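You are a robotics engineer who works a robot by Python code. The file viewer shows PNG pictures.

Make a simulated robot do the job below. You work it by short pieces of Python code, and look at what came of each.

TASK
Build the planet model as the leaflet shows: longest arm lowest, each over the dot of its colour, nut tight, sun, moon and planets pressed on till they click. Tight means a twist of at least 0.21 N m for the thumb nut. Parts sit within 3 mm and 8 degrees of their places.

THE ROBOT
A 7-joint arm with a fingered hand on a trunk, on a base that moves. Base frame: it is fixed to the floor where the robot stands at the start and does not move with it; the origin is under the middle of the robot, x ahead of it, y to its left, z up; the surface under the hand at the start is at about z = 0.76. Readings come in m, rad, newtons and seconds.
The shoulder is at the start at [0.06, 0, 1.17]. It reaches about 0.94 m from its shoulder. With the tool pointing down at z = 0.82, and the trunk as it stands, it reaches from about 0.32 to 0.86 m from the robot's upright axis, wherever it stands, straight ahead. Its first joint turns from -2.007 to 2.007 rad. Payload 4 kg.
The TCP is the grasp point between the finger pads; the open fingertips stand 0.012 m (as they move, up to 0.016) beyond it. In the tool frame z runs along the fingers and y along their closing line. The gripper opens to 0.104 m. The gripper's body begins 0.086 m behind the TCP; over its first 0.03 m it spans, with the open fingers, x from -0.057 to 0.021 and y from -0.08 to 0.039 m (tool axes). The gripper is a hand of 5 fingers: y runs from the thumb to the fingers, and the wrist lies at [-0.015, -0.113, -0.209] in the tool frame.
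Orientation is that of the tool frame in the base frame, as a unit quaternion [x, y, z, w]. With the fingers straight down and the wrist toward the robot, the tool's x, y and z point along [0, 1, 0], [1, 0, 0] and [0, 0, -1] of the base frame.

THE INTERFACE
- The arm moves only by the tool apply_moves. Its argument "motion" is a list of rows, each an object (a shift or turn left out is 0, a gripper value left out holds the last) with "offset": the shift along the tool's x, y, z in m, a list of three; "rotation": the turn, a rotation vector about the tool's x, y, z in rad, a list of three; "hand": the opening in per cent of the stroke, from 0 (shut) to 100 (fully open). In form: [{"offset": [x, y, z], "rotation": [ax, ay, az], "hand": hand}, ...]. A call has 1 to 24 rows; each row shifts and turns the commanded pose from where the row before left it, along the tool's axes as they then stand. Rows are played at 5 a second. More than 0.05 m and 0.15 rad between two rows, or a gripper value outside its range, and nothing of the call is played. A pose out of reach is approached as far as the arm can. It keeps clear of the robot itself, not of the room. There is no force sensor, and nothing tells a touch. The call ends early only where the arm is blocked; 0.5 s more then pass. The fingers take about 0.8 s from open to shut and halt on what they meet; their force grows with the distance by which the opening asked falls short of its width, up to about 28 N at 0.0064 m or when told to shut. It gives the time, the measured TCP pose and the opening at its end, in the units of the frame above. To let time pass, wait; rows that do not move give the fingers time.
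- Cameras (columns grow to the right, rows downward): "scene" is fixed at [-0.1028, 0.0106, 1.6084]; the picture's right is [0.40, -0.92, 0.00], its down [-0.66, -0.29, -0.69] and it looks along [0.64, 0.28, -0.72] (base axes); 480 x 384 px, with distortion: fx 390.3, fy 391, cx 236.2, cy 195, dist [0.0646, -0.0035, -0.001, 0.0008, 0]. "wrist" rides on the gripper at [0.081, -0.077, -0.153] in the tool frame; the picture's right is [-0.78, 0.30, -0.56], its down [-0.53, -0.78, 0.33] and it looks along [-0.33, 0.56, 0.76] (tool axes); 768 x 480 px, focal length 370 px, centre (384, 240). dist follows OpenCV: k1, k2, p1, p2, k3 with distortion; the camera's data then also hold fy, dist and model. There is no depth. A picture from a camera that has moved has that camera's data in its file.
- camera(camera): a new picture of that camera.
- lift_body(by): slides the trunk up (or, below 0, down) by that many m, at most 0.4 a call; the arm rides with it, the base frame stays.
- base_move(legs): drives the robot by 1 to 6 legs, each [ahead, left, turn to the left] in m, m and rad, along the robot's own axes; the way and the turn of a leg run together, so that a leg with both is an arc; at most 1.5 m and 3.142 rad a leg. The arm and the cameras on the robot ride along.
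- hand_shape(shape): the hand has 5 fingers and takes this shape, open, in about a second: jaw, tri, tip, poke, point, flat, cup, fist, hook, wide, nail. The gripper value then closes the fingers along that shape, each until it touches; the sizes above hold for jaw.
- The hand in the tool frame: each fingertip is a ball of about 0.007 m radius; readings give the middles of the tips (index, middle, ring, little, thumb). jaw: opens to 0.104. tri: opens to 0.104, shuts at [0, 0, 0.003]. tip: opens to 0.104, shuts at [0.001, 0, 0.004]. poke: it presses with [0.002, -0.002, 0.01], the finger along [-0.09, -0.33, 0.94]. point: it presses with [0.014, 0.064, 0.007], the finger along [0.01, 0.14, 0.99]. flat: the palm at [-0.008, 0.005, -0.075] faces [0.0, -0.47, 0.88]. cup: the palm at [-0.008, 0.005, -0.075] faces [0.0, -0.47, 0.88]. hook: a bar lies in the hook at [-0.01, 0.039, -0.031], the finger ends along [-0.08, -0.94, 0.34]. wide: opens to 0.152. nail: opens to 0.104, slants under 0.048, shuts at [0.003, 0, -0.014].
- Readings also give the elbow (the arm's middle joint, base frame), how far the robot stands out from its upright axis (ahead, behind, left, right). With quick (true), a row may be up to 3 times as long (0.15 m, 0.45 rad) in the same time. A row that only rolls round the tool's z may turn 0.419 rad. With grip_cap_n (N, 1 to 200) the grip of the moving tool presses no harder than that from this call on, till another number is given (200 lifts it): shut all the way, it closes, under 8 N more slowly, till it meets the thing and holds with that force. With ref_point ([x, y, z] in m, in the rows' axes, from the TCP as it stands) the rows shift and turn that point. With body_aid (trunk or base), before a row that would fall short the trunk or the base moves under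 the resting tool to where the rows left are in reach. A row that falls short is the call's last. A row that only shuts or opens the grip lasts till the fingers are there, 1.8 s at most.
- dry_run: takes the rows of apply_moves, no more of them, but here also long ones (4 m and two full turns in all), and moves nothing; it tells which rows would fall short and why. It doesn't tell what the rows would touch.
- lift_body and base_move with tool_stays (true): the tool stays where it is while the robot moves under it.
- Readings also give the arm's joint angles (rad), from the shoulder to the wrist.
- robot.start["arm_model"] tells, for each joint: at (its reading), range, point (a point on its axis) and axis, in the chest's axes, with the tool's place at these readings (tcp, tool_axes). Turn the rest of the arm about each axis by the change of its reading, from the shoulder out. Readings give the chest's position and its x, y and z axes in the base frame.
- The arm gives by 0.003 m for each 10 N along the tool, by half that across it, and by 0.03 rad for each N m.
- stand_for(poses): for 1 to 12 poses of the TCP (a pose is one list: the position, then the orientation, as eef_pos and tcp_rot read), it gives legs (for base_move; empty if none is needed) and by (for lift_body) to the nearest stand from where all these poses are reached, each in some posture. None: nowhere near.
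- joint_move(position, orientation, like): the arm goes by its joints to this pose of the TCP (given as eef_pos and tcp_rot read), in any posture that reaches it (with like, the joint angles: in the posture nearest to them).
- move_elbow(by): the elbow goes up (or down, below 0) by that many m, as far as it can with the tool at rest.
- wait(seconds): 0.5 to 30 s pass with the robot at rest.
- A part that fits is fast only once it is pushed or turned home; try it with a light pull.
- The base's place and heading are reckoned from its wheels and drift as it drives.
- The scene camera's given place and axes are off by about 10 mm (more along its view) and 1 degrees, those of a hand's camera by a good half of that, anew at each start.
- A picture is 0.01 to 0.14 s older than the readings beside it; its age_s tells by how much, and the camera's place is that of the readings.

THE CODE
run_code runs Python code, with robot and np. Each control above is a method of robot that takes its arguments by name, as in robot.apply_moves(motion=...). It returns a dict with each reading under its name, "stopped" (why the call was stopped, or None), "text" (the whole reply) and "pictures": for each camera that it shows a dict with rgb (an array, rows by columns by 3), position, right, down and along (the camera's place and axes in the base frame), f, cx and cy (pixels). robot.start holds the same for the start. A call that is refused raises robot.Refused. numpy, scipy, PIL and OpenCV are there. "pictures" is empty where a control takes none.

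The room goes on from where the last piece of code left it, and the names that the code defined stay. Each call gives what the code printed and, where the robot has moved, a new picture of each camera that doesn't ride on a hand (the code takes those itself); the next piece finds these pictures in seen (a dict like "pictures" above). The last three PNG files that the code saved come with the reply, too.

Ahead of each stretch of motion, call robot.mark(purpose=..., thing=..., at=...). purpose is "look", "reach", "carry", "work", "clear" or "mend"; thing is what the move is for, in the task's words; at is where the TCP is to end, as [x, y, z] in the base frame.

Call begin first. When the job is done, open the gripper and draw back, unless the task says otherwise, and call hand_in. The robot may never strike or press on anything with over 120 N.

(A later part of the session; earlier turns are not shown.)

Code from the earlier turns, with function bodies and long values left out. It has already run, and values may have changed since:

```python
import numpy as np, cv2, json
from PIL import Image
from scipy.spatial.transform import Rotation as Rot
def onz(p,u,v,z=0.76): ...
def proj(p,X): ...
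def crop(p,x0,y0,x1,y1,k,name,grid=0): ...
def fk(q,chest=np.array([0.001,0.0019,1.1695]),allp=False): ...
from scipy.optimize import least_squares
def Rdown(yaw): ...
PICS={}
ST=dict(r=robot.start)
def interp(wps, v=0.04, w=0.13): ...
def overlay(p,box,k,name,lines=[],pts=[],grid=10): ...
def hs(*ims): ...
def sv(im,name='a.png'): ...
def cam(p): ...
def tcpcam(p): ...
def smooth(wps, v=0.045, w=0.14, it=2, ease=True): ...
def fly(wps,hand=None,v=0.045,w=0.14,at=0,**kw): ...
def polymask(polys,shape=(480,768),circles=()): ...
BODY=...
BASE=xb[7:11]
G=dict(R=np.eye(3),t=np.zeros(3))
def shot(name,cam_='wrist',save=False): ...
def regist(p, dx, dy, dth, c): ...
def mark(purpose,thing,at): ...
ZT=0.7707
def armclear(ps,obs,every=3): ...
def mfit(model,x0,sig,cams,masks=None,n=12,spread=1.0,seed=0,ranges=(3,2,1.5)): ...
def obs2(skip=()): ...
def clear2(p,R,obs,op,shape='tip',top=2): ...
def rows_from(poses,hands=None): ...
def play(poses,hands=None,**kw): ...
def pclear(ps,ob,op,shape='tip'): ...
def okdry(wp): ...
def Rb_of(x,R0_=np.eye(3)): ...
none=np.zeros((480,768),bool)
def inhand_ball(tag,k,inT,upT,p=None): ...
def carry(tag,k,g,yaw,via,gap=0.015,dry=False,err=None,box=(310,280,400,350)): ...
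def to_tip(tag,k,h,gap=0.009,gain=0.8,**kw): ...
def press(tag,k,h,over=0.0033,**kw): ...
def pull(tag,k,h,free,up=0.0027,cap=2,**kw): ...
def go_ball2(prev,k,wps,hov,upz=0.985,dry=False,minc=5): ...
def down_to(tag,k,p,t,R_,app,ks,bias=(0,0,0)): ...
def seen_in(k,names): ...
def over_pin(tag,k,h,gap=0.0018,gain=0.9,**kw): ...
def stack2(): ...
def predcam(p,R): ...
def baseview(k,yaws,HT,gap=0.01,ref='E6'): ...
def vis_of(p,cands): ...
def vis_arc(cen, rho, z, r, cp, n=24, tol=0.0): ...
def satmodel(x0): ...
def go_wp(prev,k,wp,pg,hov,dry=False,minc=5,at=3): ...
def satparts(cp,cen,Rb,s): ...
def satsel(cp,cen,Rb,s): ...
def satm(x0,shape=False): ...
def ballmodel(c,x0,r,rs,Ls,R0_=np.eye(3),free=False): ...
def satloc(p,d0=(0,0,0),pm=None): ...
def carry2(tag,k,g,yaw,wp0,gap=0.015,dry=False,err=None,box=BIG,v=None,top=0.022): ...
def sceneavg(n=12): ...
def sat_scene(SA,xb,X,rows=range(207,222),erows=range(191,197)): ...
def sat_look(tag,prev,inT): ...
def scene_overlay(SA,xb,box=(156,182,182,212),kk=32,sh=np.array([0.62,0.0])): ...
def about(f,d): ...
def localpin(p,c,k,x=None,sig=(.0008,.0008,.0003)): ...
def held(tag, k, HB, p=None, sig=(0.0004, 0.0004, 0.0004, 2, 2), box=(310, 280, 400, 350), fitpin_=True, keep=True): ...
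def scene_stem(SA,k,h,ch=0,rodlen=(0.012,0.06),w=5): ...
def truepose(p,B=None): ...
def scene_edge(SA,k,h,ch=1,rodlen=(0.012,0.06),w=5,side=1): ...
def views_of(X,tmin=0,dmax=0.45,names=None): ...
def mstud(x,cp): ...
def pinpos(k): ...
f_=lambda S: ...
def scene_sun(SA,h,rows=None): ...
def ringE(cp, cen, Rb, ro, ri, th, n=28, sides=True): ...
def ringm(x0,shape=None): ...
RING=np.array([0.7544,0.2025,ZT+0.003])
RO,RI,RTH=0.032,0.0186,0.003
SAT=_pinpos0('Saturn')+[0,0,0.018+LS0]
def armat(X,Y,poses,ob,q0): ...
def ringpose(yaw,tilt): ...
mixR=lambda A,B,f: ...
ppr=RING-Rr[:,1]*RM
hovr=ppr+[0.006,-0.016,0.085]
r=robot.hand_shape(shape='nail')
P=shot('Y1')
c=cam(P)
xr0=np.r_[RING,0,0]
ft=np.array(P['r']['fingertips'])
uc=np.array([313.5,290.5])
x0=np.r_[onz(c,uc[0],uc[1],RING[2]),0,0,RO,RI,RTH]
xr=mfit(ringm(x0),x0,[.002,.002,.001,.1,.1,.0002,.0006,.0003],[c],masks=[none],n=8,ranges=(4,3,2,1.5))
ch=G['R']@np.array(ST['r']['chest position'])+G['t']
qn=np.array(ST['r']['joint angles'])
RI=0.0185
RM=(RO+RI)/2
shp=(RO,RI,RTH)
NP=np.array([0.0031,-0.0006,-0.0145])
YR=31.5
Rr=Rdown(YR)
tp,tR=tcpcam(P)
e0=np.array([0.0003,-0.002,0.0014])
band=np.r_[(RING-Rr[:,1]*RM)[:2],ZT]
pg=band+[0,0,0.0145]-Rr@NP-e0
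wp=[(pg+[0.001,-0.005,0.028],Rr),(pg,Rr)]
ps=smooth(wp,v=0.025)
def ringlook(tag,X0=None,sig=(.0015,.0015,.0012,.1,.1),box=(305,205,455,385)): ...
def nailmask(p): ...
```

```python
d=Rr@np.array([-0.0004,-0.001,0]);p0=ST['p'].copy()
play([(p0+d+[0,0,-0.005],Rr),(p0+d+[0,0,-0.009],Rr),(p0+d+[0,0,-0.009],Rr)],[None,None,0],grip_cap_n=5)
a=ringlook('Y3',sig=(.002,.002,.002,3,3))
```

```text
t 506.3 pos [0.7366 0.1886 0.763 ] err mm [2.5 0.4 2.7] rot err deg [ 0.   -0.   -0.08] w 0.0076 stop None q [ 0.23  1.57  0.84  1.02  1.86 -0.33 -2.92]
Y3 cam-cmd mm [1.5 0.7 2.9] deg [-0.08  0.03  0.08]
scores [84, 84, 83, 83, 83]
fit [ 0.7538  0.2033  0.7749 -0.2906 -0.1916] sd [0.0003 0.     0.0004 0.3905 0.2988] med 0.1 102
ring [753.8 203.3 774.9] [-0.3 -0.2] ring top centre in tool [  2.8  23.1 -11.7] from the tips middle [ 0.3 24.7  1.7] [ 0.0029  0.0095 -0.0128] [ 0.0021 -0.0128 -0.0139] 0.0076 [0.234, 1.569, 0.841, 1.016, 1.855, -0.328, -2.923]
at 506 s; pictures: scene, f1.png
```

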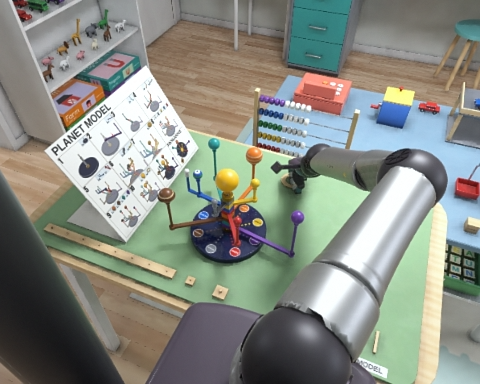

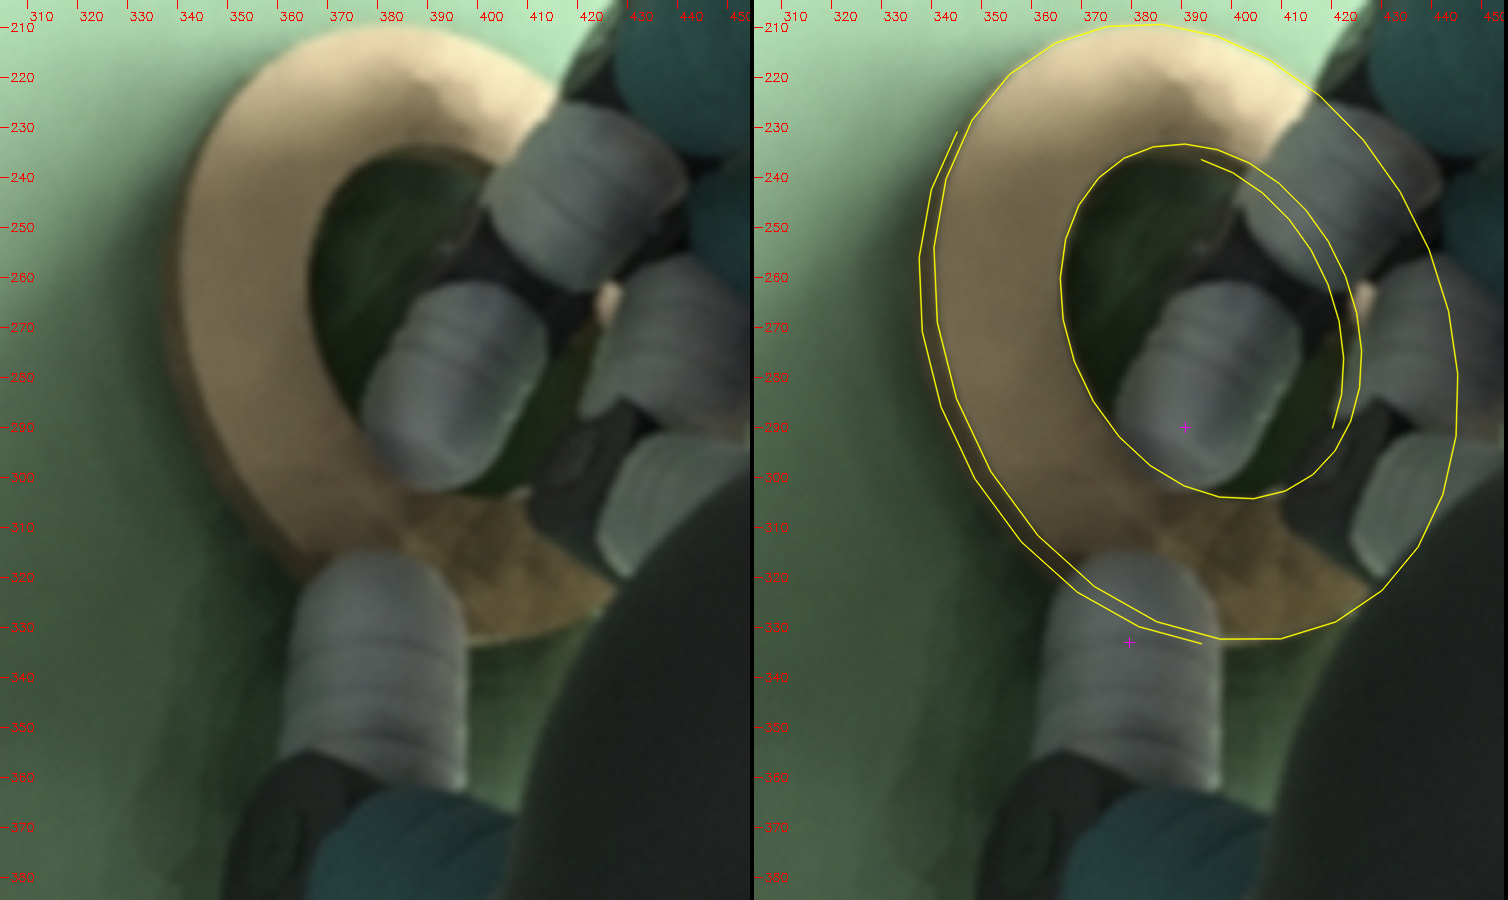

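```python
mark('carry','ring',SAT+[-0.02,-0.015,0.02])
p0=ST['p'].copy();play([(p0+[0,0,z],Rr) for z in (0.008,0.016)])
x0=a['x']+[0,0,0.0135,0,0];a3=a;a=ringlook('Y4',X0=x0,sig=(.002,.002,.003,5,5))
```

```text
t 507.6 pos [0.7341 0.187  0.7769] err mm [ 0.  -1.1  0.6] rot err deg [-0.14  0.21  0.07] w 0.0048 stop None q [ 0.24  1.54  0.85  1.05  1.85 -0.34 -2.91]
Y4 cam-cmd mm [ 0.9 -0.8  1.3] deg [-0.17  0.18  0.07]
scores [60, 60, 60, 60, 60]
fit [ 0.7511  0.2016  0.7906 -3.1535 -6.5056] sd [0.0004 0.0001 0.0006 0.8266 0.513 ] med 0.21 108
ring [751.1 201.6 790.6] [-3.2 -6.5] ring top centre in tool [  3.7  21.1 -13.1] from the tips middle [ 1.4 23.5 -0. ] [ 0.0029  0.0088 -0.0126] [ 0.0018 -0.0136 -0.0135] 0.0048 [0.244, 1.536, 0.846, 1.047, 1.854, -0.344, -2.909]
at 508 s; pictures: scene, f1.png
```

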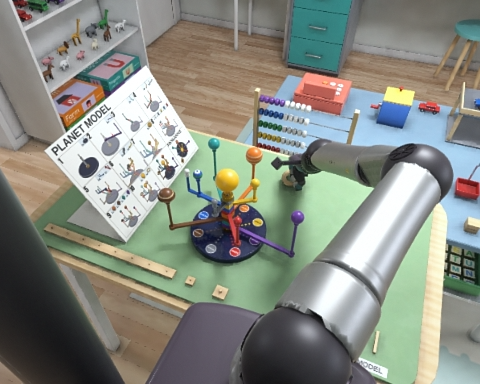

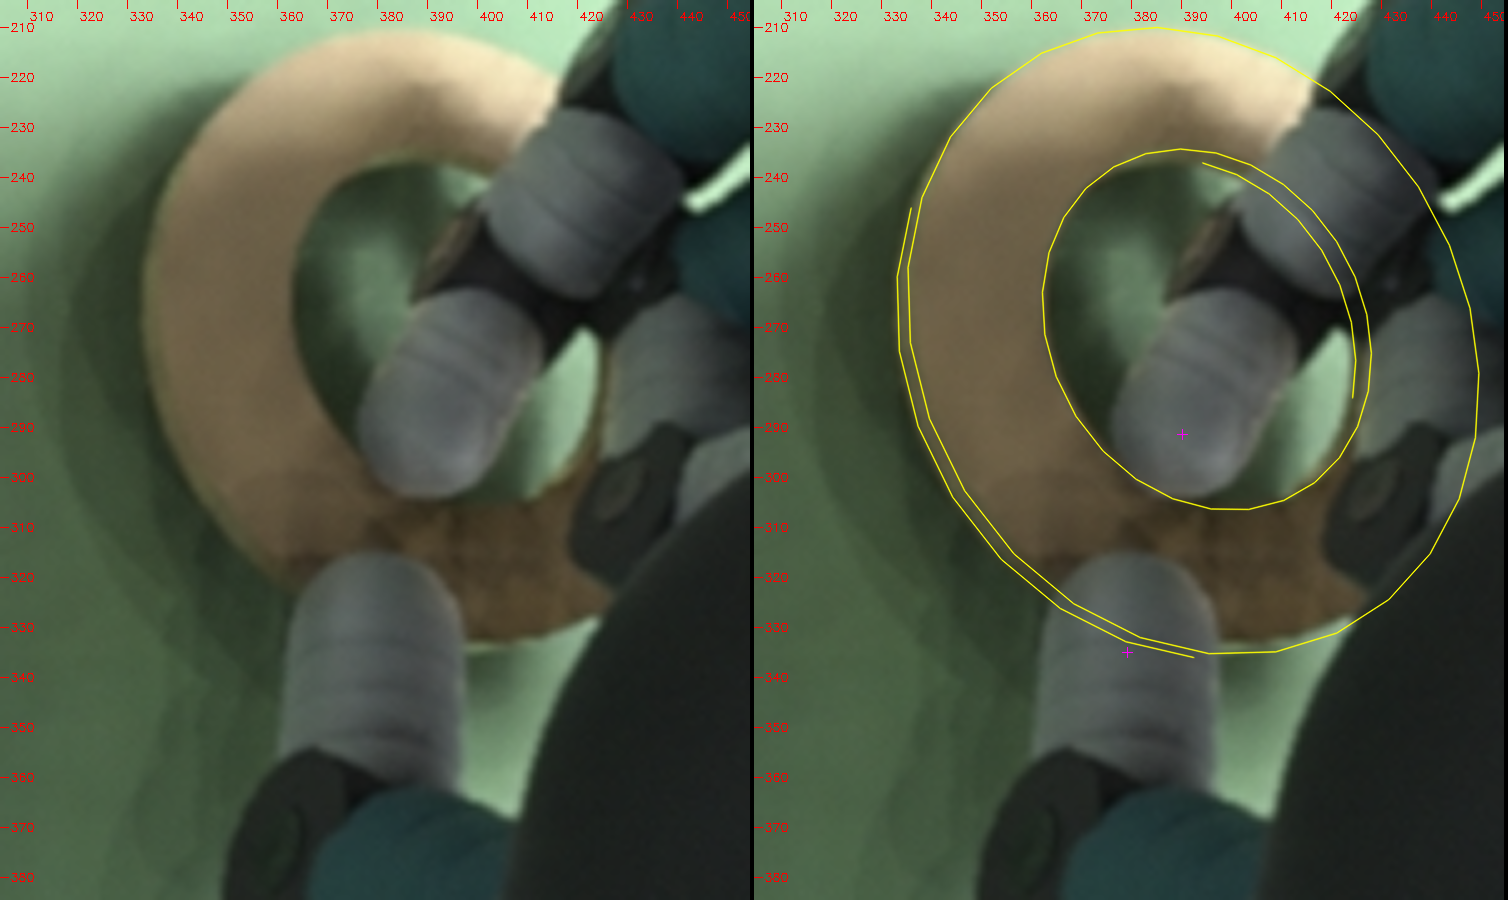

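```python
import inspect
b=ringlook('Y5',X0=a['x'],sig=(.0015,.0015,.0015,3,3))
Image.fromarray(b['p']['rgb']).save('f2.png')
s=robot.camera(camera='scene')['pictures']['scene'];Image.fromarray(cv2.resize(s['rgb'],None,fx=2,fy=2,interpolation=cv2.INTER_CUBIC)).save('f3.png')
print(a['x'])
```

```text
Y5 cam-cmd mm [ 0.9 -0.8  1.3] deg [-0.17  0.18  0.07]
scores [63, 63, 63, 63, 63]
fit [ 0.7505  0.2016  0.7917 -4.2629 -6.7117] sd [0.0003 0.0001 0.0005 0.6841 0.4846] med 0.17 99
ring [750.5 201.6 791.7] [-4.3 -6.7] ring top centre in tool [  4.   20.5 -14.1] from the tips middle [ 1.7 22.9 -1.1] [ 0.0029  0.0088 -0.0126] [ 0.0018 -0.0136 -0.0135] 0.0048 [0.244, 1.536, 0.846, 1.047, 1.854, -0.344, -2.909]
[ 0.7511  0.2016  0.7906 -3.1535 -6.5056]
at 508 s; pictures: f1.png, f2.png, f3.png
```

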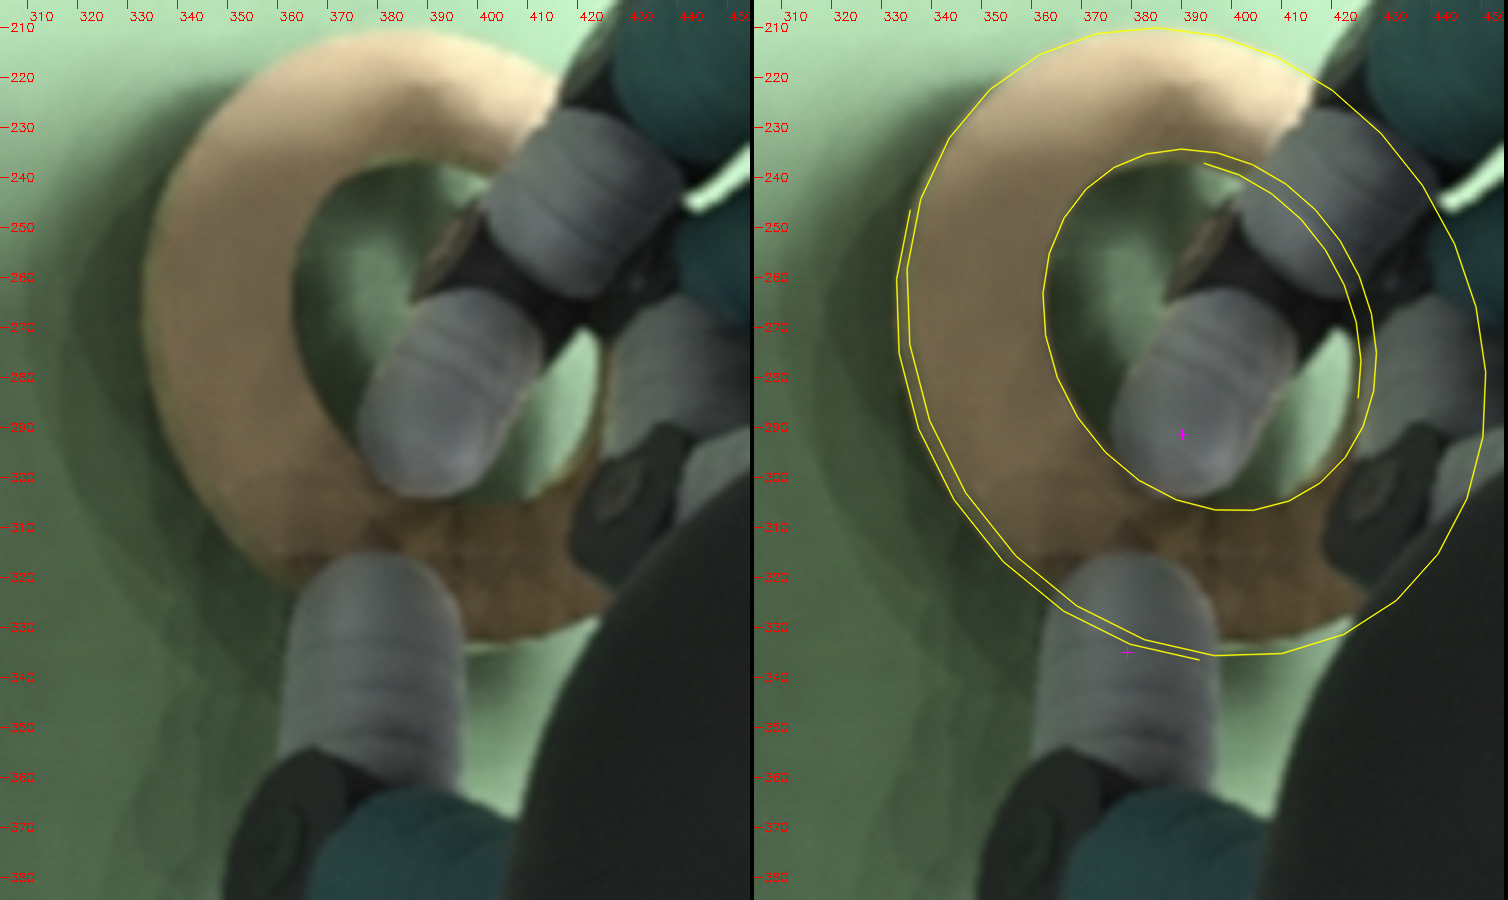

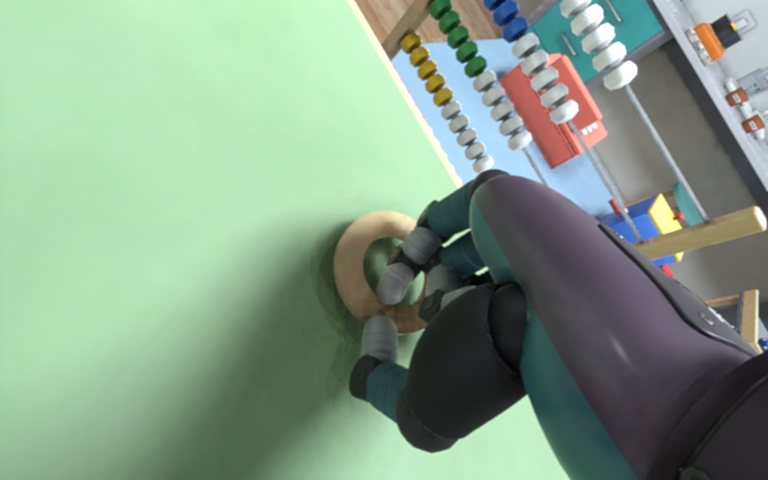

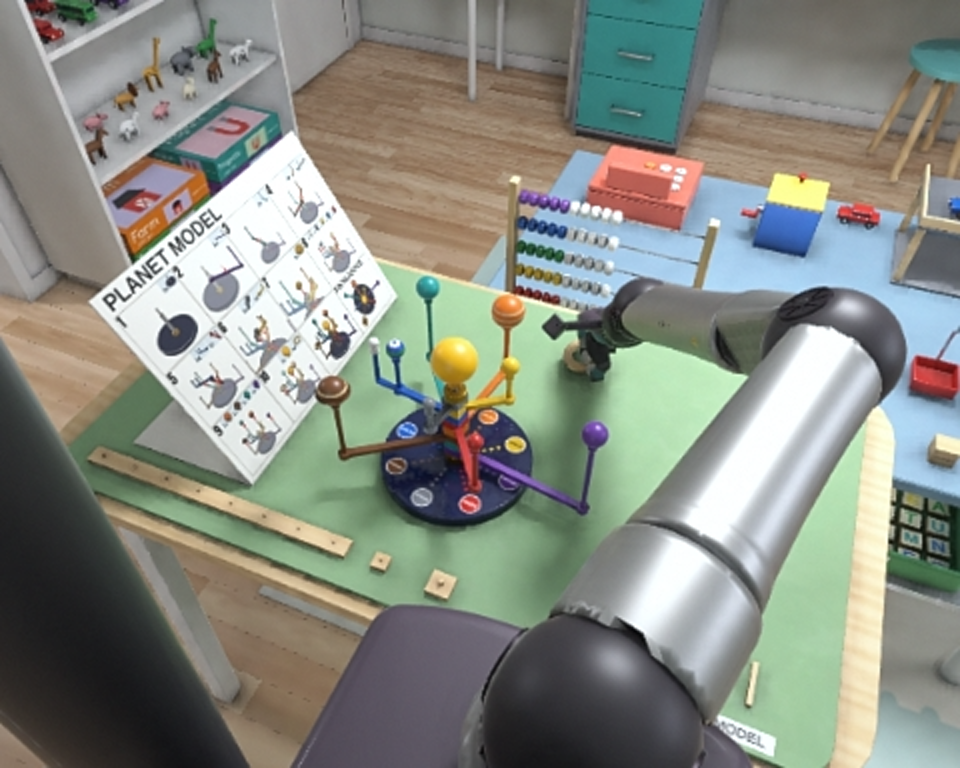

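```python
from scipy.ndimage import map_coordinates,gaussian_filter
def ringedges(P,cen=(392,271),ao=None,ai=None):
    im=P['rgb'].astype(float);lum=gaussian_filter(im.sum(2),0.5);h=gaussian_filter((im[...,0]-im[...,1])/(im[...,0]+im[...,1]+1),0.6);out=[]
    for kind,angs,r0,r1,sg in (('o',ao,45,75,-1),('i',ai,20,48,1)):
        for an in angs:
            d=np.array([np.cos(np.radians(an)),np.sin(np.radians(an))]);rs=np.arange(r0,r1,0.1);U=np.array(cen)+rs[:,None]*d
            v=map_coordinates(h,[U[:,1],U[:,0]],order=3);g=gaussian_filter(np.gradient(v),6)*sg;i=np.argmax(g)
            l=map_coordinates(lum,[U[:,1],U[:,0]],order=3);gl=np.abs(gaussian_filter(np.gradient(l),3));lo=max(0,i-20);j=lo+np.argmax(gl[lo:i+20])
            out.append((kind,an,U[i],U[j],gl[j]))
    return out
E=ringedges(b['p'],ao=list(range(128,296,8))+[64,70,76,82],ai=list(range(150,286,10))+[12,24,36,48,60,70])
c=b['c'];box=(315,200,445,345);k=7;im=crop(b['p'],*box,k,None,10)
for kd,an,u,u2,g in E:
    cv2.circle(im,tuple(((u-box[:2]+.5)*k).astype(int)),2,(255,0,0),-1);cv2.circle(im,tuple(((u2-box[:2]+.5)*k).astype(int)),2,(0,0,255),-1)
sv(im,'f1.png')
def silres(c,x,E,shape=shp,use=2):
    Rb=Rb_of(x);out=[]
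    for e in E:
        u=e[use];d=c['along']+c['right']*(u[0]-c['cx'])/c['f']+c['down']*(u[1]-c['cy'])/c['f'];o=Rb.T@(c['position']-x[:3]);dd=Rb.T@d
        rr=[np.linalg.norm((o+dd*(z-o[2])/dd[2])[:2]) for z in (0,-shape[2])]
        out.append(min(rr)-shape[0] if e[0]=='o' else max(rr)-shape[1])
    return np.array(out)*1e3
print([k_ for k_ in c if k_!='rgb'])
for use in (2,3):
  for t0 in ((0,0),(-8,10),(8,-10),(-10,-10),(10,10)):
    s=least_squares(lambda y:silres(c,np.r_[y[:3]/1e3,y[3:]],E,use=use),np.r_[b['x'][:3]*1e3,t0],loss='soft_l1',f_scale=0.2)
    print(use,s.x.round(1),np.median(np.abs(s.fun)).round(2),s.cost.round(2),(b['R'].T@(s.x[:3]/1e3-b['mid'])*1e3).round(1),(b['R'].T@Rb_of(s.x)[:,2]).round(3))
```

```text
['position', 'right', 'down', 'along', 'f', 'cx', 'cy', 'age_s', 'tp', 'tR', 'r', 'cp', 'cR', 'fl']
2 [751.5 201.6 790.1  -3.9  -8.1] 0.29 2.63 [ 1.2 23.8  0.5] [ 0.13  -0.089 -0.987]
2 [751.5 201.6 790.1  -3.9  -8.1] 0.29 2.63 [ 1.2 23.8  0.5] [ 0.13  -0.089 -0.987]
2 [751.5 201.6 790.1  -3.9  -8.1] 0.29 2.63 [ 1.2 23.8  0.5] [ 0.13  -0.089 -0.987]
2 [751.5 201.6 790.1  -3.9  -8.1] 0.29 2.63 [ 1.2 23.8  0.5] [ 0.13  -0.089 -0.987]
2 [751.5 201.6 790.1  -3.9  -8.1] 0.29 2.63 [ 1.2 23.8  0.5] [ 0.13  -0.089 -0.987]
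3 [752.2 201.6 789.   -2.6  -7.4] 0.18 1.4 [ 0.8 24.5  1.6] [ 0.105 -0.09  -0.99 ]
3 [752.2 201.6 789.   -2.6  -7.4] 0.18 1.4 [ 0.8 24.5  1.6] [ 0.105 -0.09  -0.99 ]
3 [752.2 201.6 789.   -2.6  -7.4] 0.18 1.4 [ 0.8 24.5  1.6] [ 0.105 -0.09  -0.99 ]
3 [752.2 201.6 789.   -2.6  -7.4] 0.18 1.4 [ 0.8 24.5  1.6] [ 0.105 -0.09  -0.99 ]
3 [752.2 201.6 789.   -2.6  -7.4] 0.18 1.4 [ 0.8 24.5  1.6] [ 0.105 -0.09  -0.99 ]
at 508 s; pictures: f1.png
```

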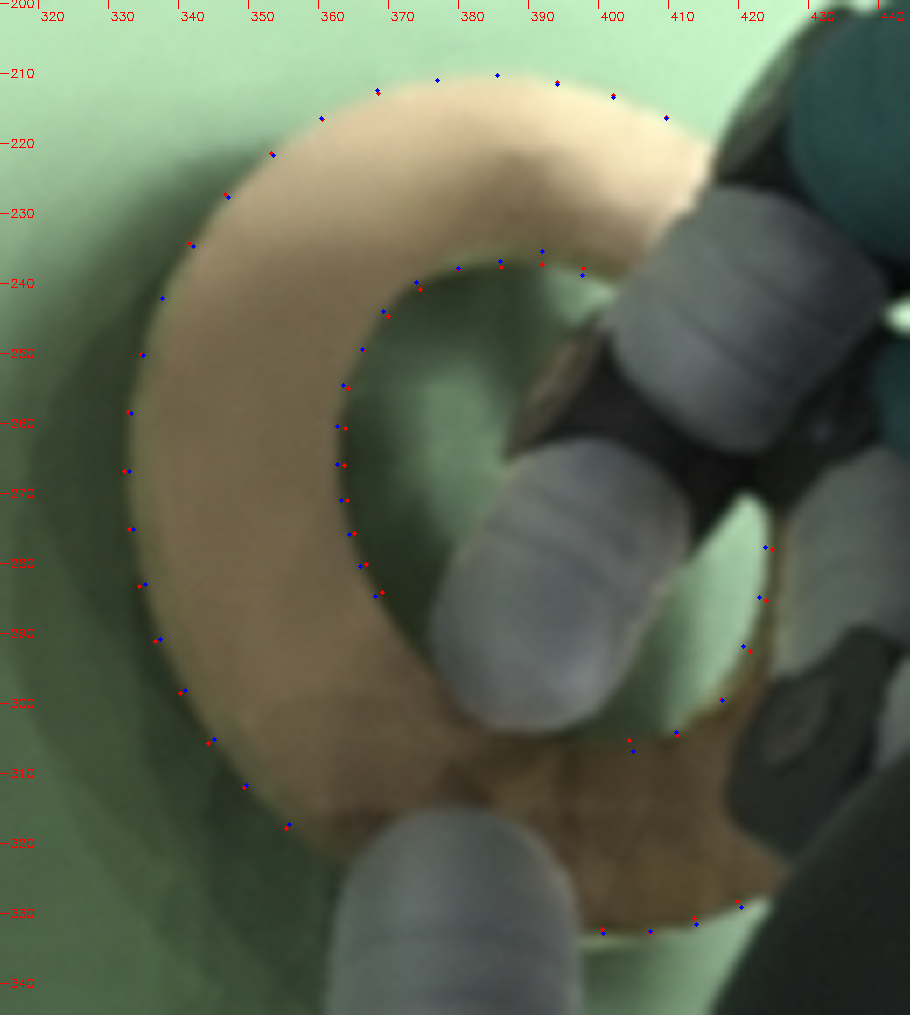

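```python
print([k for k in PICS if k.startswith('Y')])
def silfit(P,x0,ao,ai,shape=shp,free=False,draw=None,use=3):
    c=cam(P);tp,tR=tcpcam(P);ft=np.array(P['r']['fingertips']);mid=tp+tR@((ft[0]+ft[4])/2);pm=nailmask(P)
    im=P['rgb'].astype(float);lum=gaussian_filter(im.sum(2),0.5);h=gaussian_filter((im[...,0]-im[...,1])/(im[...,0]+im[...,1]+1),0.6)
    x=np.array(x0,float);cen=proj(c,x[:3]);E=[]
    for kind,angs,sg in (('o',ao,-1),('i',ai,1)):
        for an in angs:
            d=np.array([np.cos(np.radians(an)),np.sin(np.radians(an))]);rs=np.arange(8,90,1.0)
            r_=silres(c,x,[(kind,0,cen+r*d) for r in rs],shape);r0=rs[np.argmin(np.abs(r_))]
            rs=np.arange(r0-6,r0+6,0.1);U=cen+rs[:,None]*d
            if pm[int(U[60,1]),int(U[60,0])]==pm[400,600]: continue
            v=map_coordinates(h,[U[:,1],U[:,0]],order=3);g=gaussian_filter(np.gradient(v),6)*sg;i=np.argmax(g)
            l=map_coordinates(lum,[U[:,1],U[:,0]],order=3);gl=np.abs(gaussian_filter(np.gradient(l),3));lo=max(0,i-15);j=lo+np.argmax(gl[lo:i+15])
            E.append((kind,an,U[i],U[j] if gl[j]>1.0 else U[i],gl[j]))
    f=lambda y:silres(c,np.r_[y[:3]/1e3,y[3:5]],E,(shape[0],y[5]/1e3,shape[2]) if free else shape,use)
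    s=least_squares(f,np.r_[x[:3]*1e3,x[3:5],[shape[1]*1e3] if free else []],loss='soft_l1',f_scale=0.2)
    print(len(E),s.x.round(1),'med',np.median(np.abs(s.fun)).round(2),'from mid',(tR.T@(s.x[:3]/1e3-mid)*1e3).round(1),'n',(tR.T@Rb_of(s.x)[:,2]).round(3))
    xo=np.r_[s.x[:3]/1e3,s.x[3:5]]
    if draw:
        box=(305,190,455,345);k=6;sh_=(shape[0],s.x[5]/1e3,shape[2]) if free else shape;im=overlay(c,box,k,None,ringm(xo,sh_)(xo,c['position']))
        for e in E: cv2.circle(im,tuple(((e[use]-box[:2]+.5)*k).astype(int)),2,(255,0,0),-1)
        sv(im,draw)
    return xo
for tag in ('Y1','Y2','Y3','Y4','Y5'):
    if tag not in PICS: continue
    x0=b['x'] if tag in('Y4','Y5') else np.r_[RING,0,0]
    print(tag)
    for fr in (False,True): silfit(PICS[tag],x0,range(0,360,6),range(0,360,8),free=fr,draw={'Y2':'f1.png','Y3':'f2.png','Y5':'f3.png'}.get(tag) if fr else None)
```

```text
['Y0', 'Y1', 'Y2', 'Y3', 'Y4', 'Y5']
Y1
105 [755.5 202.5 772.9  -0.5  -0.1] med 0.23 from mid [ 8.8 29.4 87.5] n [ 0.005  0.003 -1.   ]
105 [755.8 202.5 772.4  -0.4   0.3  19.1] med 0.12 from mid [ 8.6 29.8 88. ] n [-0.     0.008 -1.   ]
Y2
64 [754.4 202.3 774.   -0.9  -1.1] med 0.31 from mid [-0.4 24.1 10.2] n [ 0.024 -0.012 -1.   ]
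64 [754.  202.4 774.4  -0.8  -1.2  18.1] med 0.19 from mid [-0.1 23.7  9.9] n [ 0.023 -0.015 -1.   ]
Y3
44 [751.  202.9 779.   -2.6  -0.8] med 0.2 from mid [ 1.4 22.1 -2.4] n [ 0.045  0.01  -0.999]
44 [753.1 203.2 775.4  -0.3  -1.2  18.1] med 0.13 from mid [ 0.5 24.1  1.2] n [ 0.015 -0.017 -1.   ]
Y4
46 [749.5 201.6 793.5  -6.6  -6.9] med 0.09 from mid [ 2.1 22.1 -2.9] n [ 0.159 -0.046 -0.986]
46 [751.5 201.7 790.3  -4.4  -7.7  18.2] med 0.08 from mid [ 1.3 23.9  0.3] n [ 0.135 -0.078 -0.988]
Y5
46 [749.8 201.6 793.1  -6.7  -7.2] med 0.1 from mid [ 2.  22.4 -2.5] n [ 0.164 -0.049 -0.985]
46 [751.5 201.7 790.3  -4.6  -7.8  18.2] med 0.09 from mid [ 1.2 23.9  0.3] n [ 0.138 -0.079 -0.987]
at 508 s; pictures: f1.png, f2.png, f3.png
```

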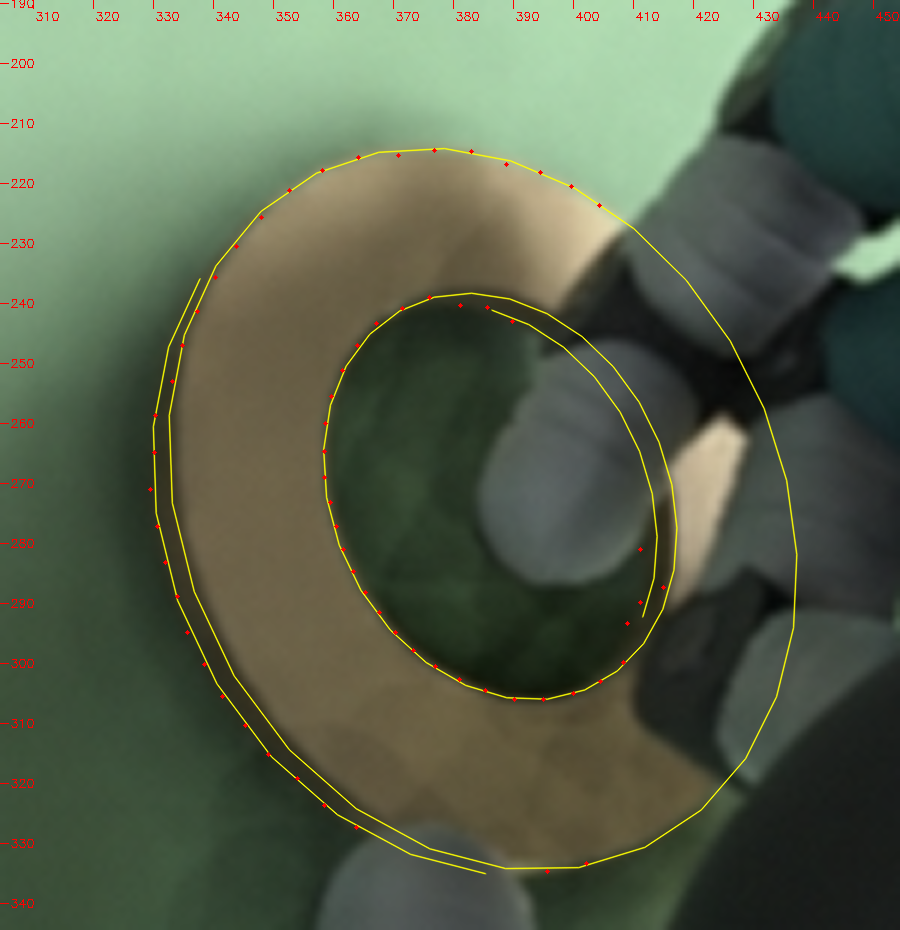

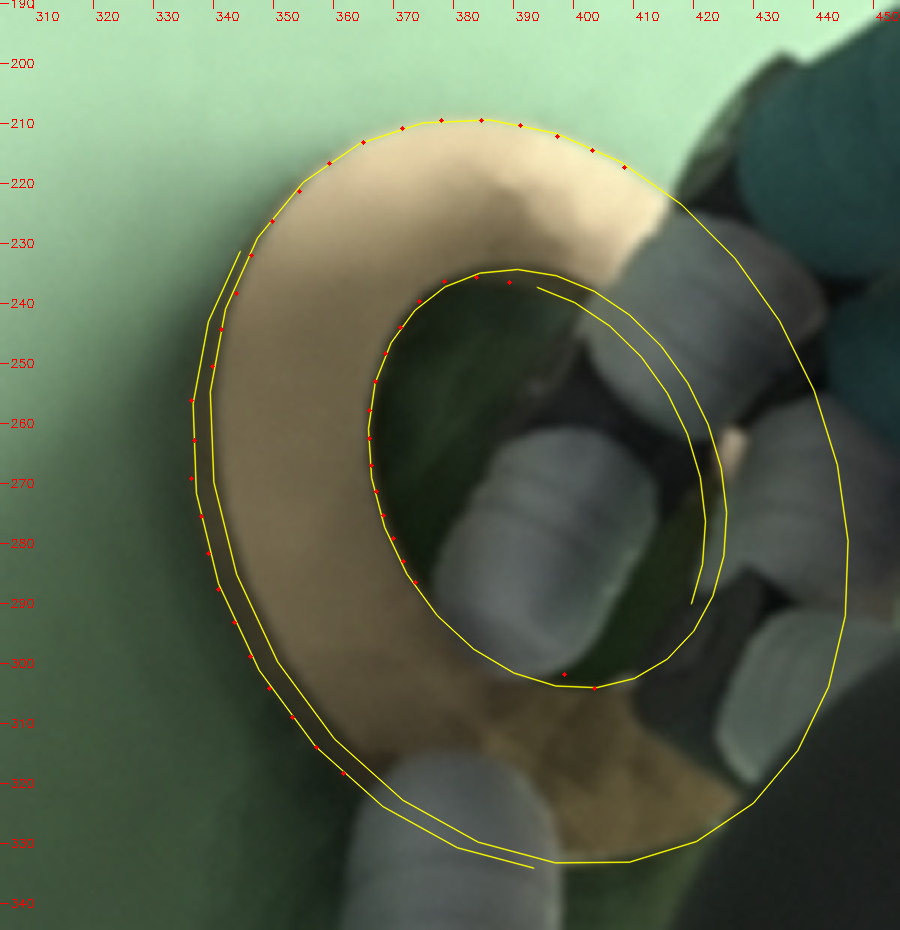

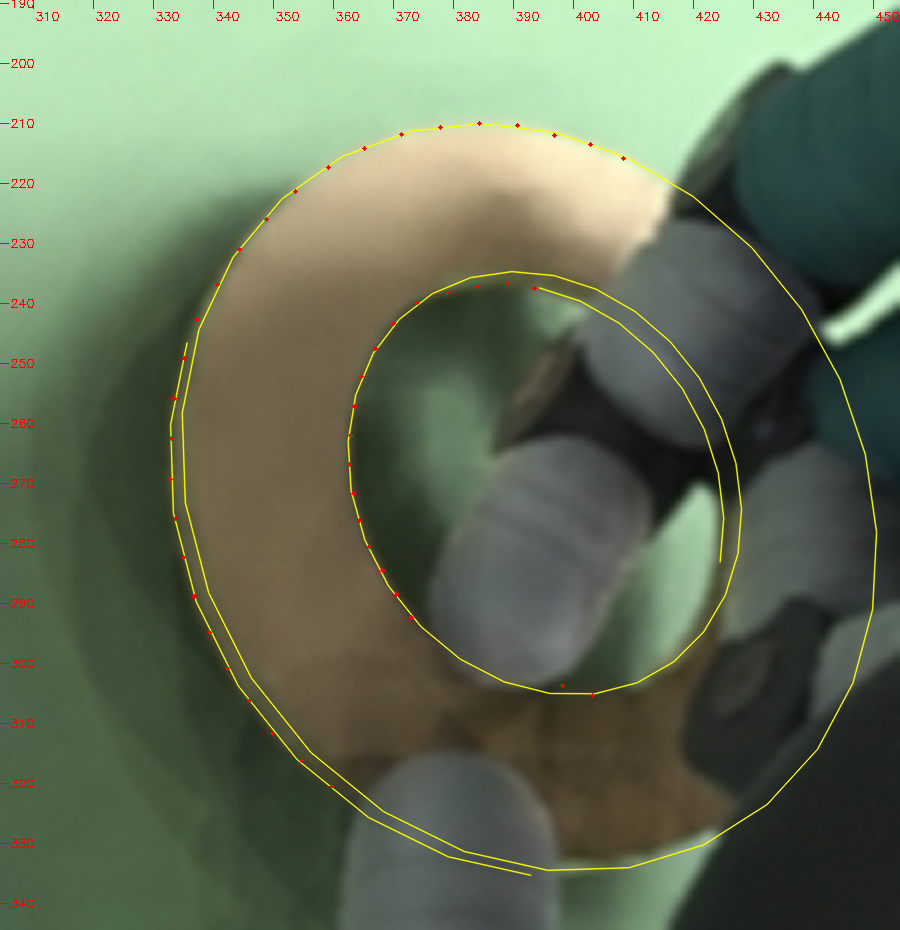

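```python
def sim2d(x0,z0,th0,mu,hold=0.0,Ri=0.0187,T=0.25,dt=2e-5):
    # planar ring (centre x,z; th>0: far side (+x) lower), vectorised over cases; 'hold': time for which the near band is still pinned
    x,z,th=[np.array(v,float).copy() for v in np.broadcast_arrays(x0,z0,th0)];mu=np.broadcast_to(mu,x.shape);hold=np.broadcast_to(hold,x.shape)
    vx=0*x;vz=0*x;w=0*x;I=(0.032**2+Ri**2)/4;k=4e5;cd=900;h=0.0015;px=x-0.025*np.cos(th);pz=z+0.025*np.sin(th)
    for i in range(int(T/dt)):
        ex=np.array([np.cos(th),-np.sin(th)]);ez=np.array([np.sin(th),np.cos(th)]);Fx=0*x;Fz=-9.81+0*x;M=0*x
        def con(r,n,pen):
            v=np.array([vx+w*r[1],vz-w*r[0]]);vn=(v*n).sum(0);t=np.array([n[1],-n[0]]);vt=(v*t).sum(0)
            N=np.where(pen>0,np.maximum(0,k*pen-cd*vn),0);Ft=-np.clip(8000*vt,-mu*N,mu*N);F=N*n+Ft*t
            return F[0],F[1],r[1]*F[0]-r[0]*F[1]
        C=np.array([x,z]);lx=-(C*ex).sum(0);lz=-(C*ez).sum(0)
        for s in (1,-1):
            qx=s*np.clip(s*lx,Ri,0.032);qz=np.clip(lz,-h,h);r=qx*ex+qz*ez;P=C+r;d=np.linalg.norm(P,axis=0)
            f=con(r,P/d,0.018-d);Fx=Fx+f[0];Fz=Fz+f[1];M=M+f[2]
            L=np.array([s*0.021+0*x,-0.0013+0*x]);r=L-C;ax=s*(r*ex).sum(0);az=(r*ez).sum(0)
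            f=con(r,ez,np.where((ax>Ri)&(az<0.001),az+h,-1));Fx=Fx+f[0];Fz=Fz+f[1];M=M+f[2]
            r=s*Ri*ex-h*ez;P=C+r
            f=con(r,np.array([0*x,1+0*x]),np.where((s*P[0]<0.021)&(P[1]>-0.004),-0.0013-P[1],-1));Fx=Fx+f[0];Fz=Fz+f[1];M=M+f[2]
        r=-0.025*ex;on=(i*dt<hold);fx=on*(k*(px-x-r[0])-cd*(vx+w*r[1]));fz=on*(k*(pz-z-r[1])-cd*(vz-w*r[0]));Fx=Fx+fx;Fz=Fz+fz;M=M+r[1]*fx-r[0]*fz
        vx=vx+Fx*dt;vz=vz+Fz*dt;w=w+M/I*dt;x=x+vx*dt;z=z+vz*dt;th=th+w*dt
    return x,z,th
offs=np.arange(-4,4.1,1)/1e3;ths=np.radians([0,8,16]);mus=np.array([.4,.7,1.]);hl=np.array([0,.03,.1])
O,Tt,Mu,Hl=np.meshgrid(offs,ths,mus,hl,indexing='ij')
# height from the index tip's room: tip at 7.1 mm short of the centre, 3.5 mm over the mid plane
tx=O-0.0071*np.cos(Tt)+0.0035*np.sin(Tt);Z0=np.sqrt(0.0255**2-tx**2)-0.0071*np.sin(Tt)-0.0035*np.cos(Tt)
import time;t0=time.time();x_,z_,th_=sim2d(O,Z0,Tt,Mu,Hl,T=0.35,dt=5e-5);print(time.time()-t0)
for j,t in enumerate(ths):
    print('tilt',np.degrees(t),'Z0',(Z0[:,j,0,0]*1e3).round(1))
    for m in range(3):
        for h_ in range(3): print('  mu',mus[m],'hold',hl[h_],np.degrees(th_[:,j,m,h_]).round(0))
```

```text
8.073128700256348
tilt 0.0 Z0 [19.5 19.9 20.3 20.7 21.  21.3 21.5 21.7 21.8]
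  mu 0.4 hold 0.0 [-0. -0. -0. -0.  0.  0.  0.  0.  0.]
  mu 0.4 hold 0.03 [ 0.  0.  0. -0. -0. -0.  0. -0.  0.]
  mu 0.4 hold 0.1 [-0. -0. -0.  0.  0.  0.  0.  0. -0.]
  mu 0.7 hold 0.0 [-0. -0. -0. -0.  0.  0.  0.  0.  0.]
  mu 0.7 hold 0.03 [-0. -0.  0.  0.  0.  0. -0.  0.  0.]
  mu 0.7 hold 0.1 [-0. -0. -0. -0. -0. -0. -0.  0.  0.]
  mu 1.0 hold 0.0 [-16.  -9.  -0.  -0.   0.   0.   0.   9.  16.]
  mu 1.0 hold 0.03 [-16.  -3.  -0.   0.   0.  -0.  -0.   0.   0.]
  mu 1.0 hold 0.1 [-16.  -7.  -0.  -0.  -0.  -0.  -0.  -0.  -0.]
tilt 8.0 Z0 [18.8 19.2 19.6 19.9 20.2 20.4 20.6 20.8 20.9]
  mu 0.4 hold 0.0 [-0. -0.  0.  0. -0.  0.  0.  0.  0.]
  mu 0.4 hold 0.03 [-0.  0.  0.  0. -0. -0.  0.  0.  0.]
  mu 0.4 hold 0.1 [-0. -0. -0.  0.  0.  0.  0. -0. -0.]
  mu 0.7 hold 0.0 [-0. -0. -0.  0. -0.  0.  0.  0. 15.]
  mu 0.7 hold 0.03 [-0. -0. -0. -0.  0.  0.  0.  0. -0.]
  mu 0.7 hold 0.1 [-0. -0. -0. -0. -0. -0.  0.  0.  0.]
  mu 1.0 hold 0.0 [-15.  -0.  -0.   0.  -0.   0.   0.  13.  17.]
  mu 1.0 hold 0.03 [-16.  -0.  -0.  -0.  -0.  -0.   0.   0.  -0.]
  mu 1.0 hold 0.1 [-16.  -8.  -0.  -0.  -0.  -0.  -0.  -0.  -0.]
tilt 16.0 Z0 [18.2 18.6 18.9 19.2 19.5 19.7 19.9 20.  20.1]
  mu 0.4 hold 0.0 [-0. -0.  0.  0.  0.  0. -0.  0.  0.]
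  mu 0.4 hold 0.03 [-0. -0.  0.  0.  0. -0.  0.  0.  0.]
  mu 0.4 hold 0.1 [-0. -0.  0.  0.  0.  0. -0. -0. -0.]
  mu 0.7 hold 0.0 [-0. -0. -0.  0. -0. -0.  0.  0. 18.]
  mu 0.7 hold 0.03 [-0. -0. -0. -0. -0.  0.  0.  0.  0.]
  mu 0.7 hold 0.1 [-0. -0. -0. -0. -0.  0.  0.  0.  0.]
  mu 1.0 hold 0.0 [-0. -0. -0. -0. -0. -0.  0. 15. 18.]
  mu 1.0 hold 0.03 [-14.  -0.  -0.  -0.  -0.  -0.  -0.   0.   0.]
  mu 1.0 hold 0.1 [-14.  -0.  -0.  -0.  -0.  -0.  -0.  -0.  -0.]
at 508 s; pictures: none, as the robot has not moved
```

```python
CT_R=np.array([0.003,0.0224,-0.0102]);NT_R=np.array([0.125,-0.08,-0.989]);NT_R/=np.linalg.norm(NT_R)   # ring mid-plane centre and up normal in the tool
def relpose(yaw,tilt,roll=0):
    R=ringpose(yaw,tilt);return R@Rot.from_rotvec([0,np.radians(roll),0]).as_matrix()
for roll in (-5,0,5): print(roll,(Rdown(40).T@relpose(40,13,roll)@NT_R).round(3))
ob=obs2();
for yaw in (40,50):
  for roll in (0,5):
    Rs_=relpose(yaw,13,roll);Pa=SAT+[0,0,0.0205]-Rs_@(CT_R+[0,0.0018,0])
    wp=[((0.734,0.186,0.81),Rr),((0.725,0.178,0.95),Rr),((0.66,0.22,1.04),mixR(Rr,Rs_,0.2)),((0.48,0.345,1.04),mixR(Rr,Rs_,0.85)),(Pa+[0,0,0.035],Rs_)]
    ps=smooth(wp,0.032,0.1);print(yaw,roll,Pa,len(ps),[clear2(p_,R_,ob,0.008,'tip',1)[0] for p_,R_ in ps[3::3]],armclear(ps,ob))
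    print(clear2(Pa,Rs_,obs2(skip=('Saturn',)),0.02,'tip',3),robot.dry_run(motion=rows_from(interp(wp+[(Pa,Rs_)],3,6)))['text'][:200])
```

```text
-5 [ 0.211  0.141 -0.967]
0 [ 0.125  0.145 -0.982]
5 [ 0.038  0.146 -0.989]
40 0 [0.3989 0.4    0.9619] 21 [(71, 'cam', 'Jupiter_on'), (93, 'thumb', 'Jupiter_on'), (73, 'index', 'Jupiter_on'), (66, 'index', 'Jupiter_on'), (44, 'thumb', 'sun_on'), (40, 'index', 'Saturn_on')] ([(98, 'Jupiter_on', 0), (101, 'Neptune_on', 0)], 'joint margin', np.float64(0.02), array([ 0.13,  0.82,  0.81,  1.71,  1.75, -0.5 , -2.15]))
[(55, 'curl', 'Earth_on'), (67, 'curl', 'sun_on'), (72, 'curl', 'moon_on')] every row is in reach
fingertips at the last pose, as now bent (base frame): [[0.408, 0.406, 0.972], [0.414, 0.396, 1.018], [0.425, 0.383, 1.025], [0.432, 0.373, 1.03], [0.392, 0.391, 0.978]]
40 5 [0.3983 0.4006 0.9617] 21 [(71, 'cam', 'Jupiter_on'), (93, 'thumb', 'Jupiter_on'), (73, 'index', 'Jupiter_on'), (66, 'index', 'Jupiter_on'), (44, 'thumb', 'sun_on'), (40, 'index', 'Saturn_on')] ([(98, 'Jupiter_on', 0), (101, 'Neptune_on', 0)], 'joint margin', np.float64(0.02), array([ 0.22,  0.83,  0.87,  1.73,  1.85, -0.54, -2.23]))
[(51, 'curl', 'Earth_on'), (64, 'curl', 'sun_on'), (68, 'curl', 'Mercury_on')] every row is in reach
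fingertips at the last pose, as now bent (base frame): [[0.408, 0.406, 0.972], [0.416, 0.393, 1.017], [0.427, 0.379, 1.022], [0.434, 0.369, 1.027], [0.392, 0.391, 0.978]]
50 0 [0.4025 0.3971 0.9619] 21 [(70, 'cam', 'Jupiter_on'), (94, 'thumb', 'Jupiter_on'), (73, 'index', 'Jupiter_on'), (65, 'index', 'Jupiter_on'), (43, 'thumb', 'sun_on'), (42, 'index', 'Saturn_on')] ([(98, 'Jupiter_on', 0), (101, 'Neptune_on', 0)], 'joint margin', np.float64(0.02), array([ 0.26,  0.85,  0.93,  1.71,  1.79, -0.5 , -2.39]))
[(53, 'curl', 'Earth_on'), (65, 'curl', 'sun_on'), (66, 'curl', 'moon_on')] every row is in reach
fingertips at the last pose, as now bent (base frame): [[0.41, 0.404, 0.972], [0.417, 0.396, 1.018], [0.43, 0.385, 1.025], [0.439, 0.376, 1.03], [0.397, 0.387, 0.978]]
50 5 [0.4017 0.3977 0.9617] 21 [(70, 'cam', 'Jupiter_on'), (94, 'thumb', 'Jupiter_on'), (73, 'index', 'Jupiter_on'), (65, 'index', 'Jupiter_on'), (43, 'thumb', 'sun_on'), (41, 'index', 'Saturn_on')] ([(98, 'Jupiter_on', 0), (101, 'Neptune_on', 0)], 'joint margin', np.float64(0.02), array([ 0.35,  0.87,  1.01,  1.7 ,  1.88, -0.52, -2.47]))
[(49, 'curl', 'Earth_on'), (62, 'curl', 'sun_on'), (63, 'curl', 'moon_on')] every row is in reach
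fingertips at the last pose, as now bent (base frame): [[0.41, 0.404, 0.972], [0.42, 0.393, 1.017], [0.433, 0.381, 1.023], [0.442, 0.372, 1.027], [0.397, 0.386, 0.978]]
at 508 s; pictures: scene
```

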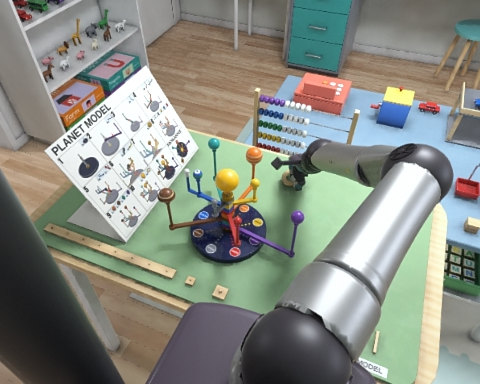

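```python
r=robot.wait(seconds=1.5);ST['r']=r
P=shot('Y6');x6=silfit(P,b['x'],range(0,360,6),range(0,360,8),free=True,draw='f1.png');print(r['gripper_width'],r['fingertips'],r['time'])
```

```text
Y6 cam-cmd mm [ 1.  -0.8  1.2] deg [-0.17  0.17  0.08]
46 [751.1 201.7 790.8  -5.   -7.8  18.2] med 0.09 from mid [ 1.4 23.6 -0.3] n [ 0.144 -0.074 -0.987]
0.0048 [[0.0029, 0.0088, -0.0126], [-0.0085, -0.0028, -0.057], [-0.0247, -0.0044, -0.0638], [-0.0367, -0.0071, -0.0686], [0.0018, -0.0136, -0.0135]] 509.1
at 509 s; pictures: scene, f1.png
```

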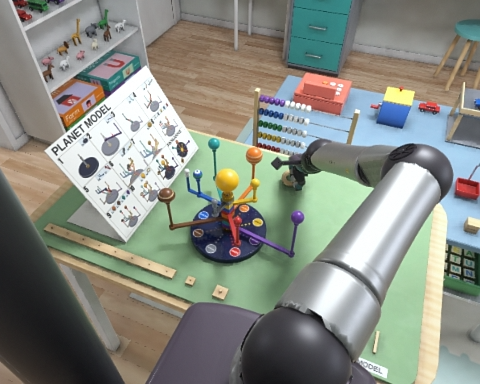

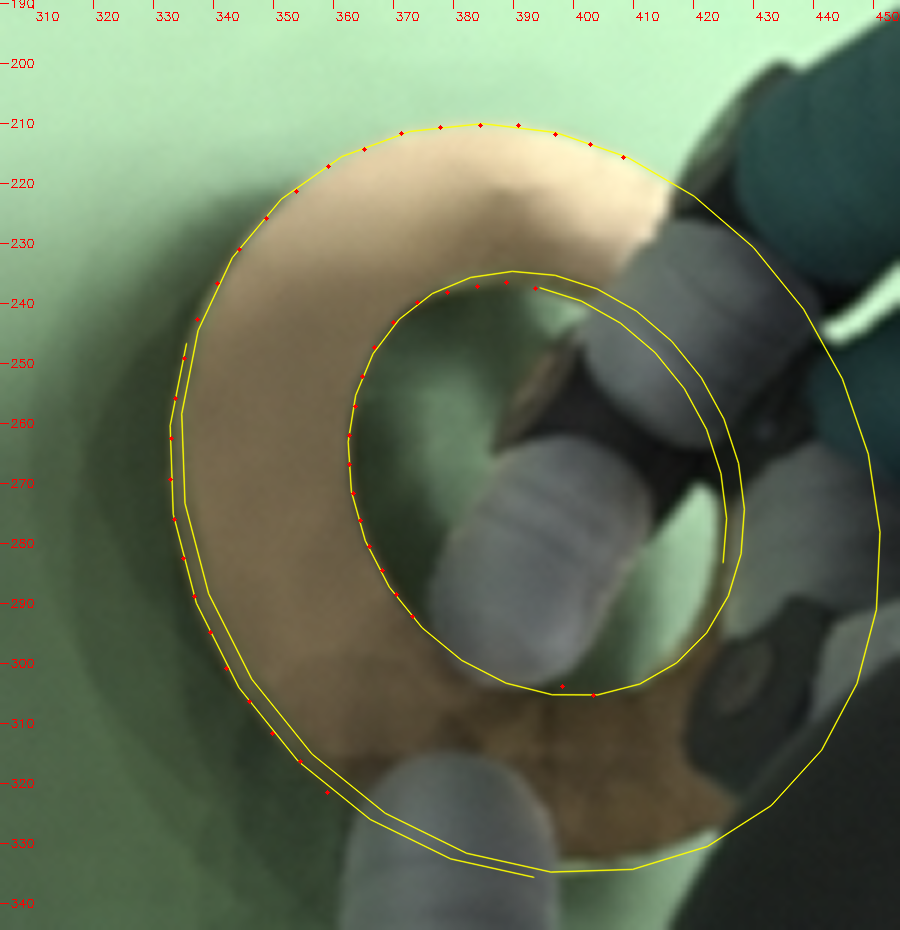

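```python
Rs_=relpose(40,13,5);Pa=SAT+[0,0,0.0205]-Rs_@(CT_R+[0,0.0018,0]);xl=Rdown(40)[:,0]
A1=Pa+[0,0,0.04]-0.033*xl
wp=[((0.734,0.186,0.81),Rr),((0.725,0.178,0.95),Rr),((0.66,0.215,1.04),mixR(Rr,Rs_,0.2)),((0.485,0.325,1.04),mixR(Rr,Rs_,0.85)),(A1,Rs_)]
ps=smooth(wp,0.03,0.1);print(len(ps),[clear2(p_,R_,ob,0.008,'tip',1)[0] for p_,R_ in ps[::2]]);okdry(wp)
mark('carry','cream ring',Pa)
r=play(ps)
P=shot('Y7');Image.fromarray(P['rgb']).save('f2.png');print(r['gripper_width'],r['fingertips'],r['joint angles'])
```

```text
21 [(10, 'thumb', 'table'), (43, 'cam', 'Jupiter_on'), (92, 'cam', 'Jupiter_on'), (98, 'thumb', 'Jupiter_on'), (82, 'thumb', 'Jupiter_on'), (69, 'index', 'Jupiter_on'), (62, 'index', 'Jupiter_on'), (46, 'thumb', 'sun_on'), (40, 'index', 'sun_on'), (56, 'curl', 'sun_on'), (34, 'index', 'Saturn_on')]
t 513.8 pos [0.4196 0.3752 0.9991] err mm [ 0.  -0.1 -2.6] rot err deg [ 0.18  0.04 -0.07] w 0.0048 stop None q [ 0.02  0.78  1.01  1.83  2.03 -0.63 -2.25]
Y7 cam-cmd mm [ 0.5  1.4 -1.7] deg [0.06 0.12 0.04]
0.0048 [[0.0029, 0.0088, -0.0126], [-0.0085, -0.0028, -0.057], [-0.0247, -0.0044, -0.0638], [-0.0367, -0.0071, -0.0686], [0.0023, -0.0128, -0.0143]] [0.017, 0.785, 1.012, 1.829, 2.03, -0.63, -2.251]
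at 514 s; pictures: scene, f2.png
```

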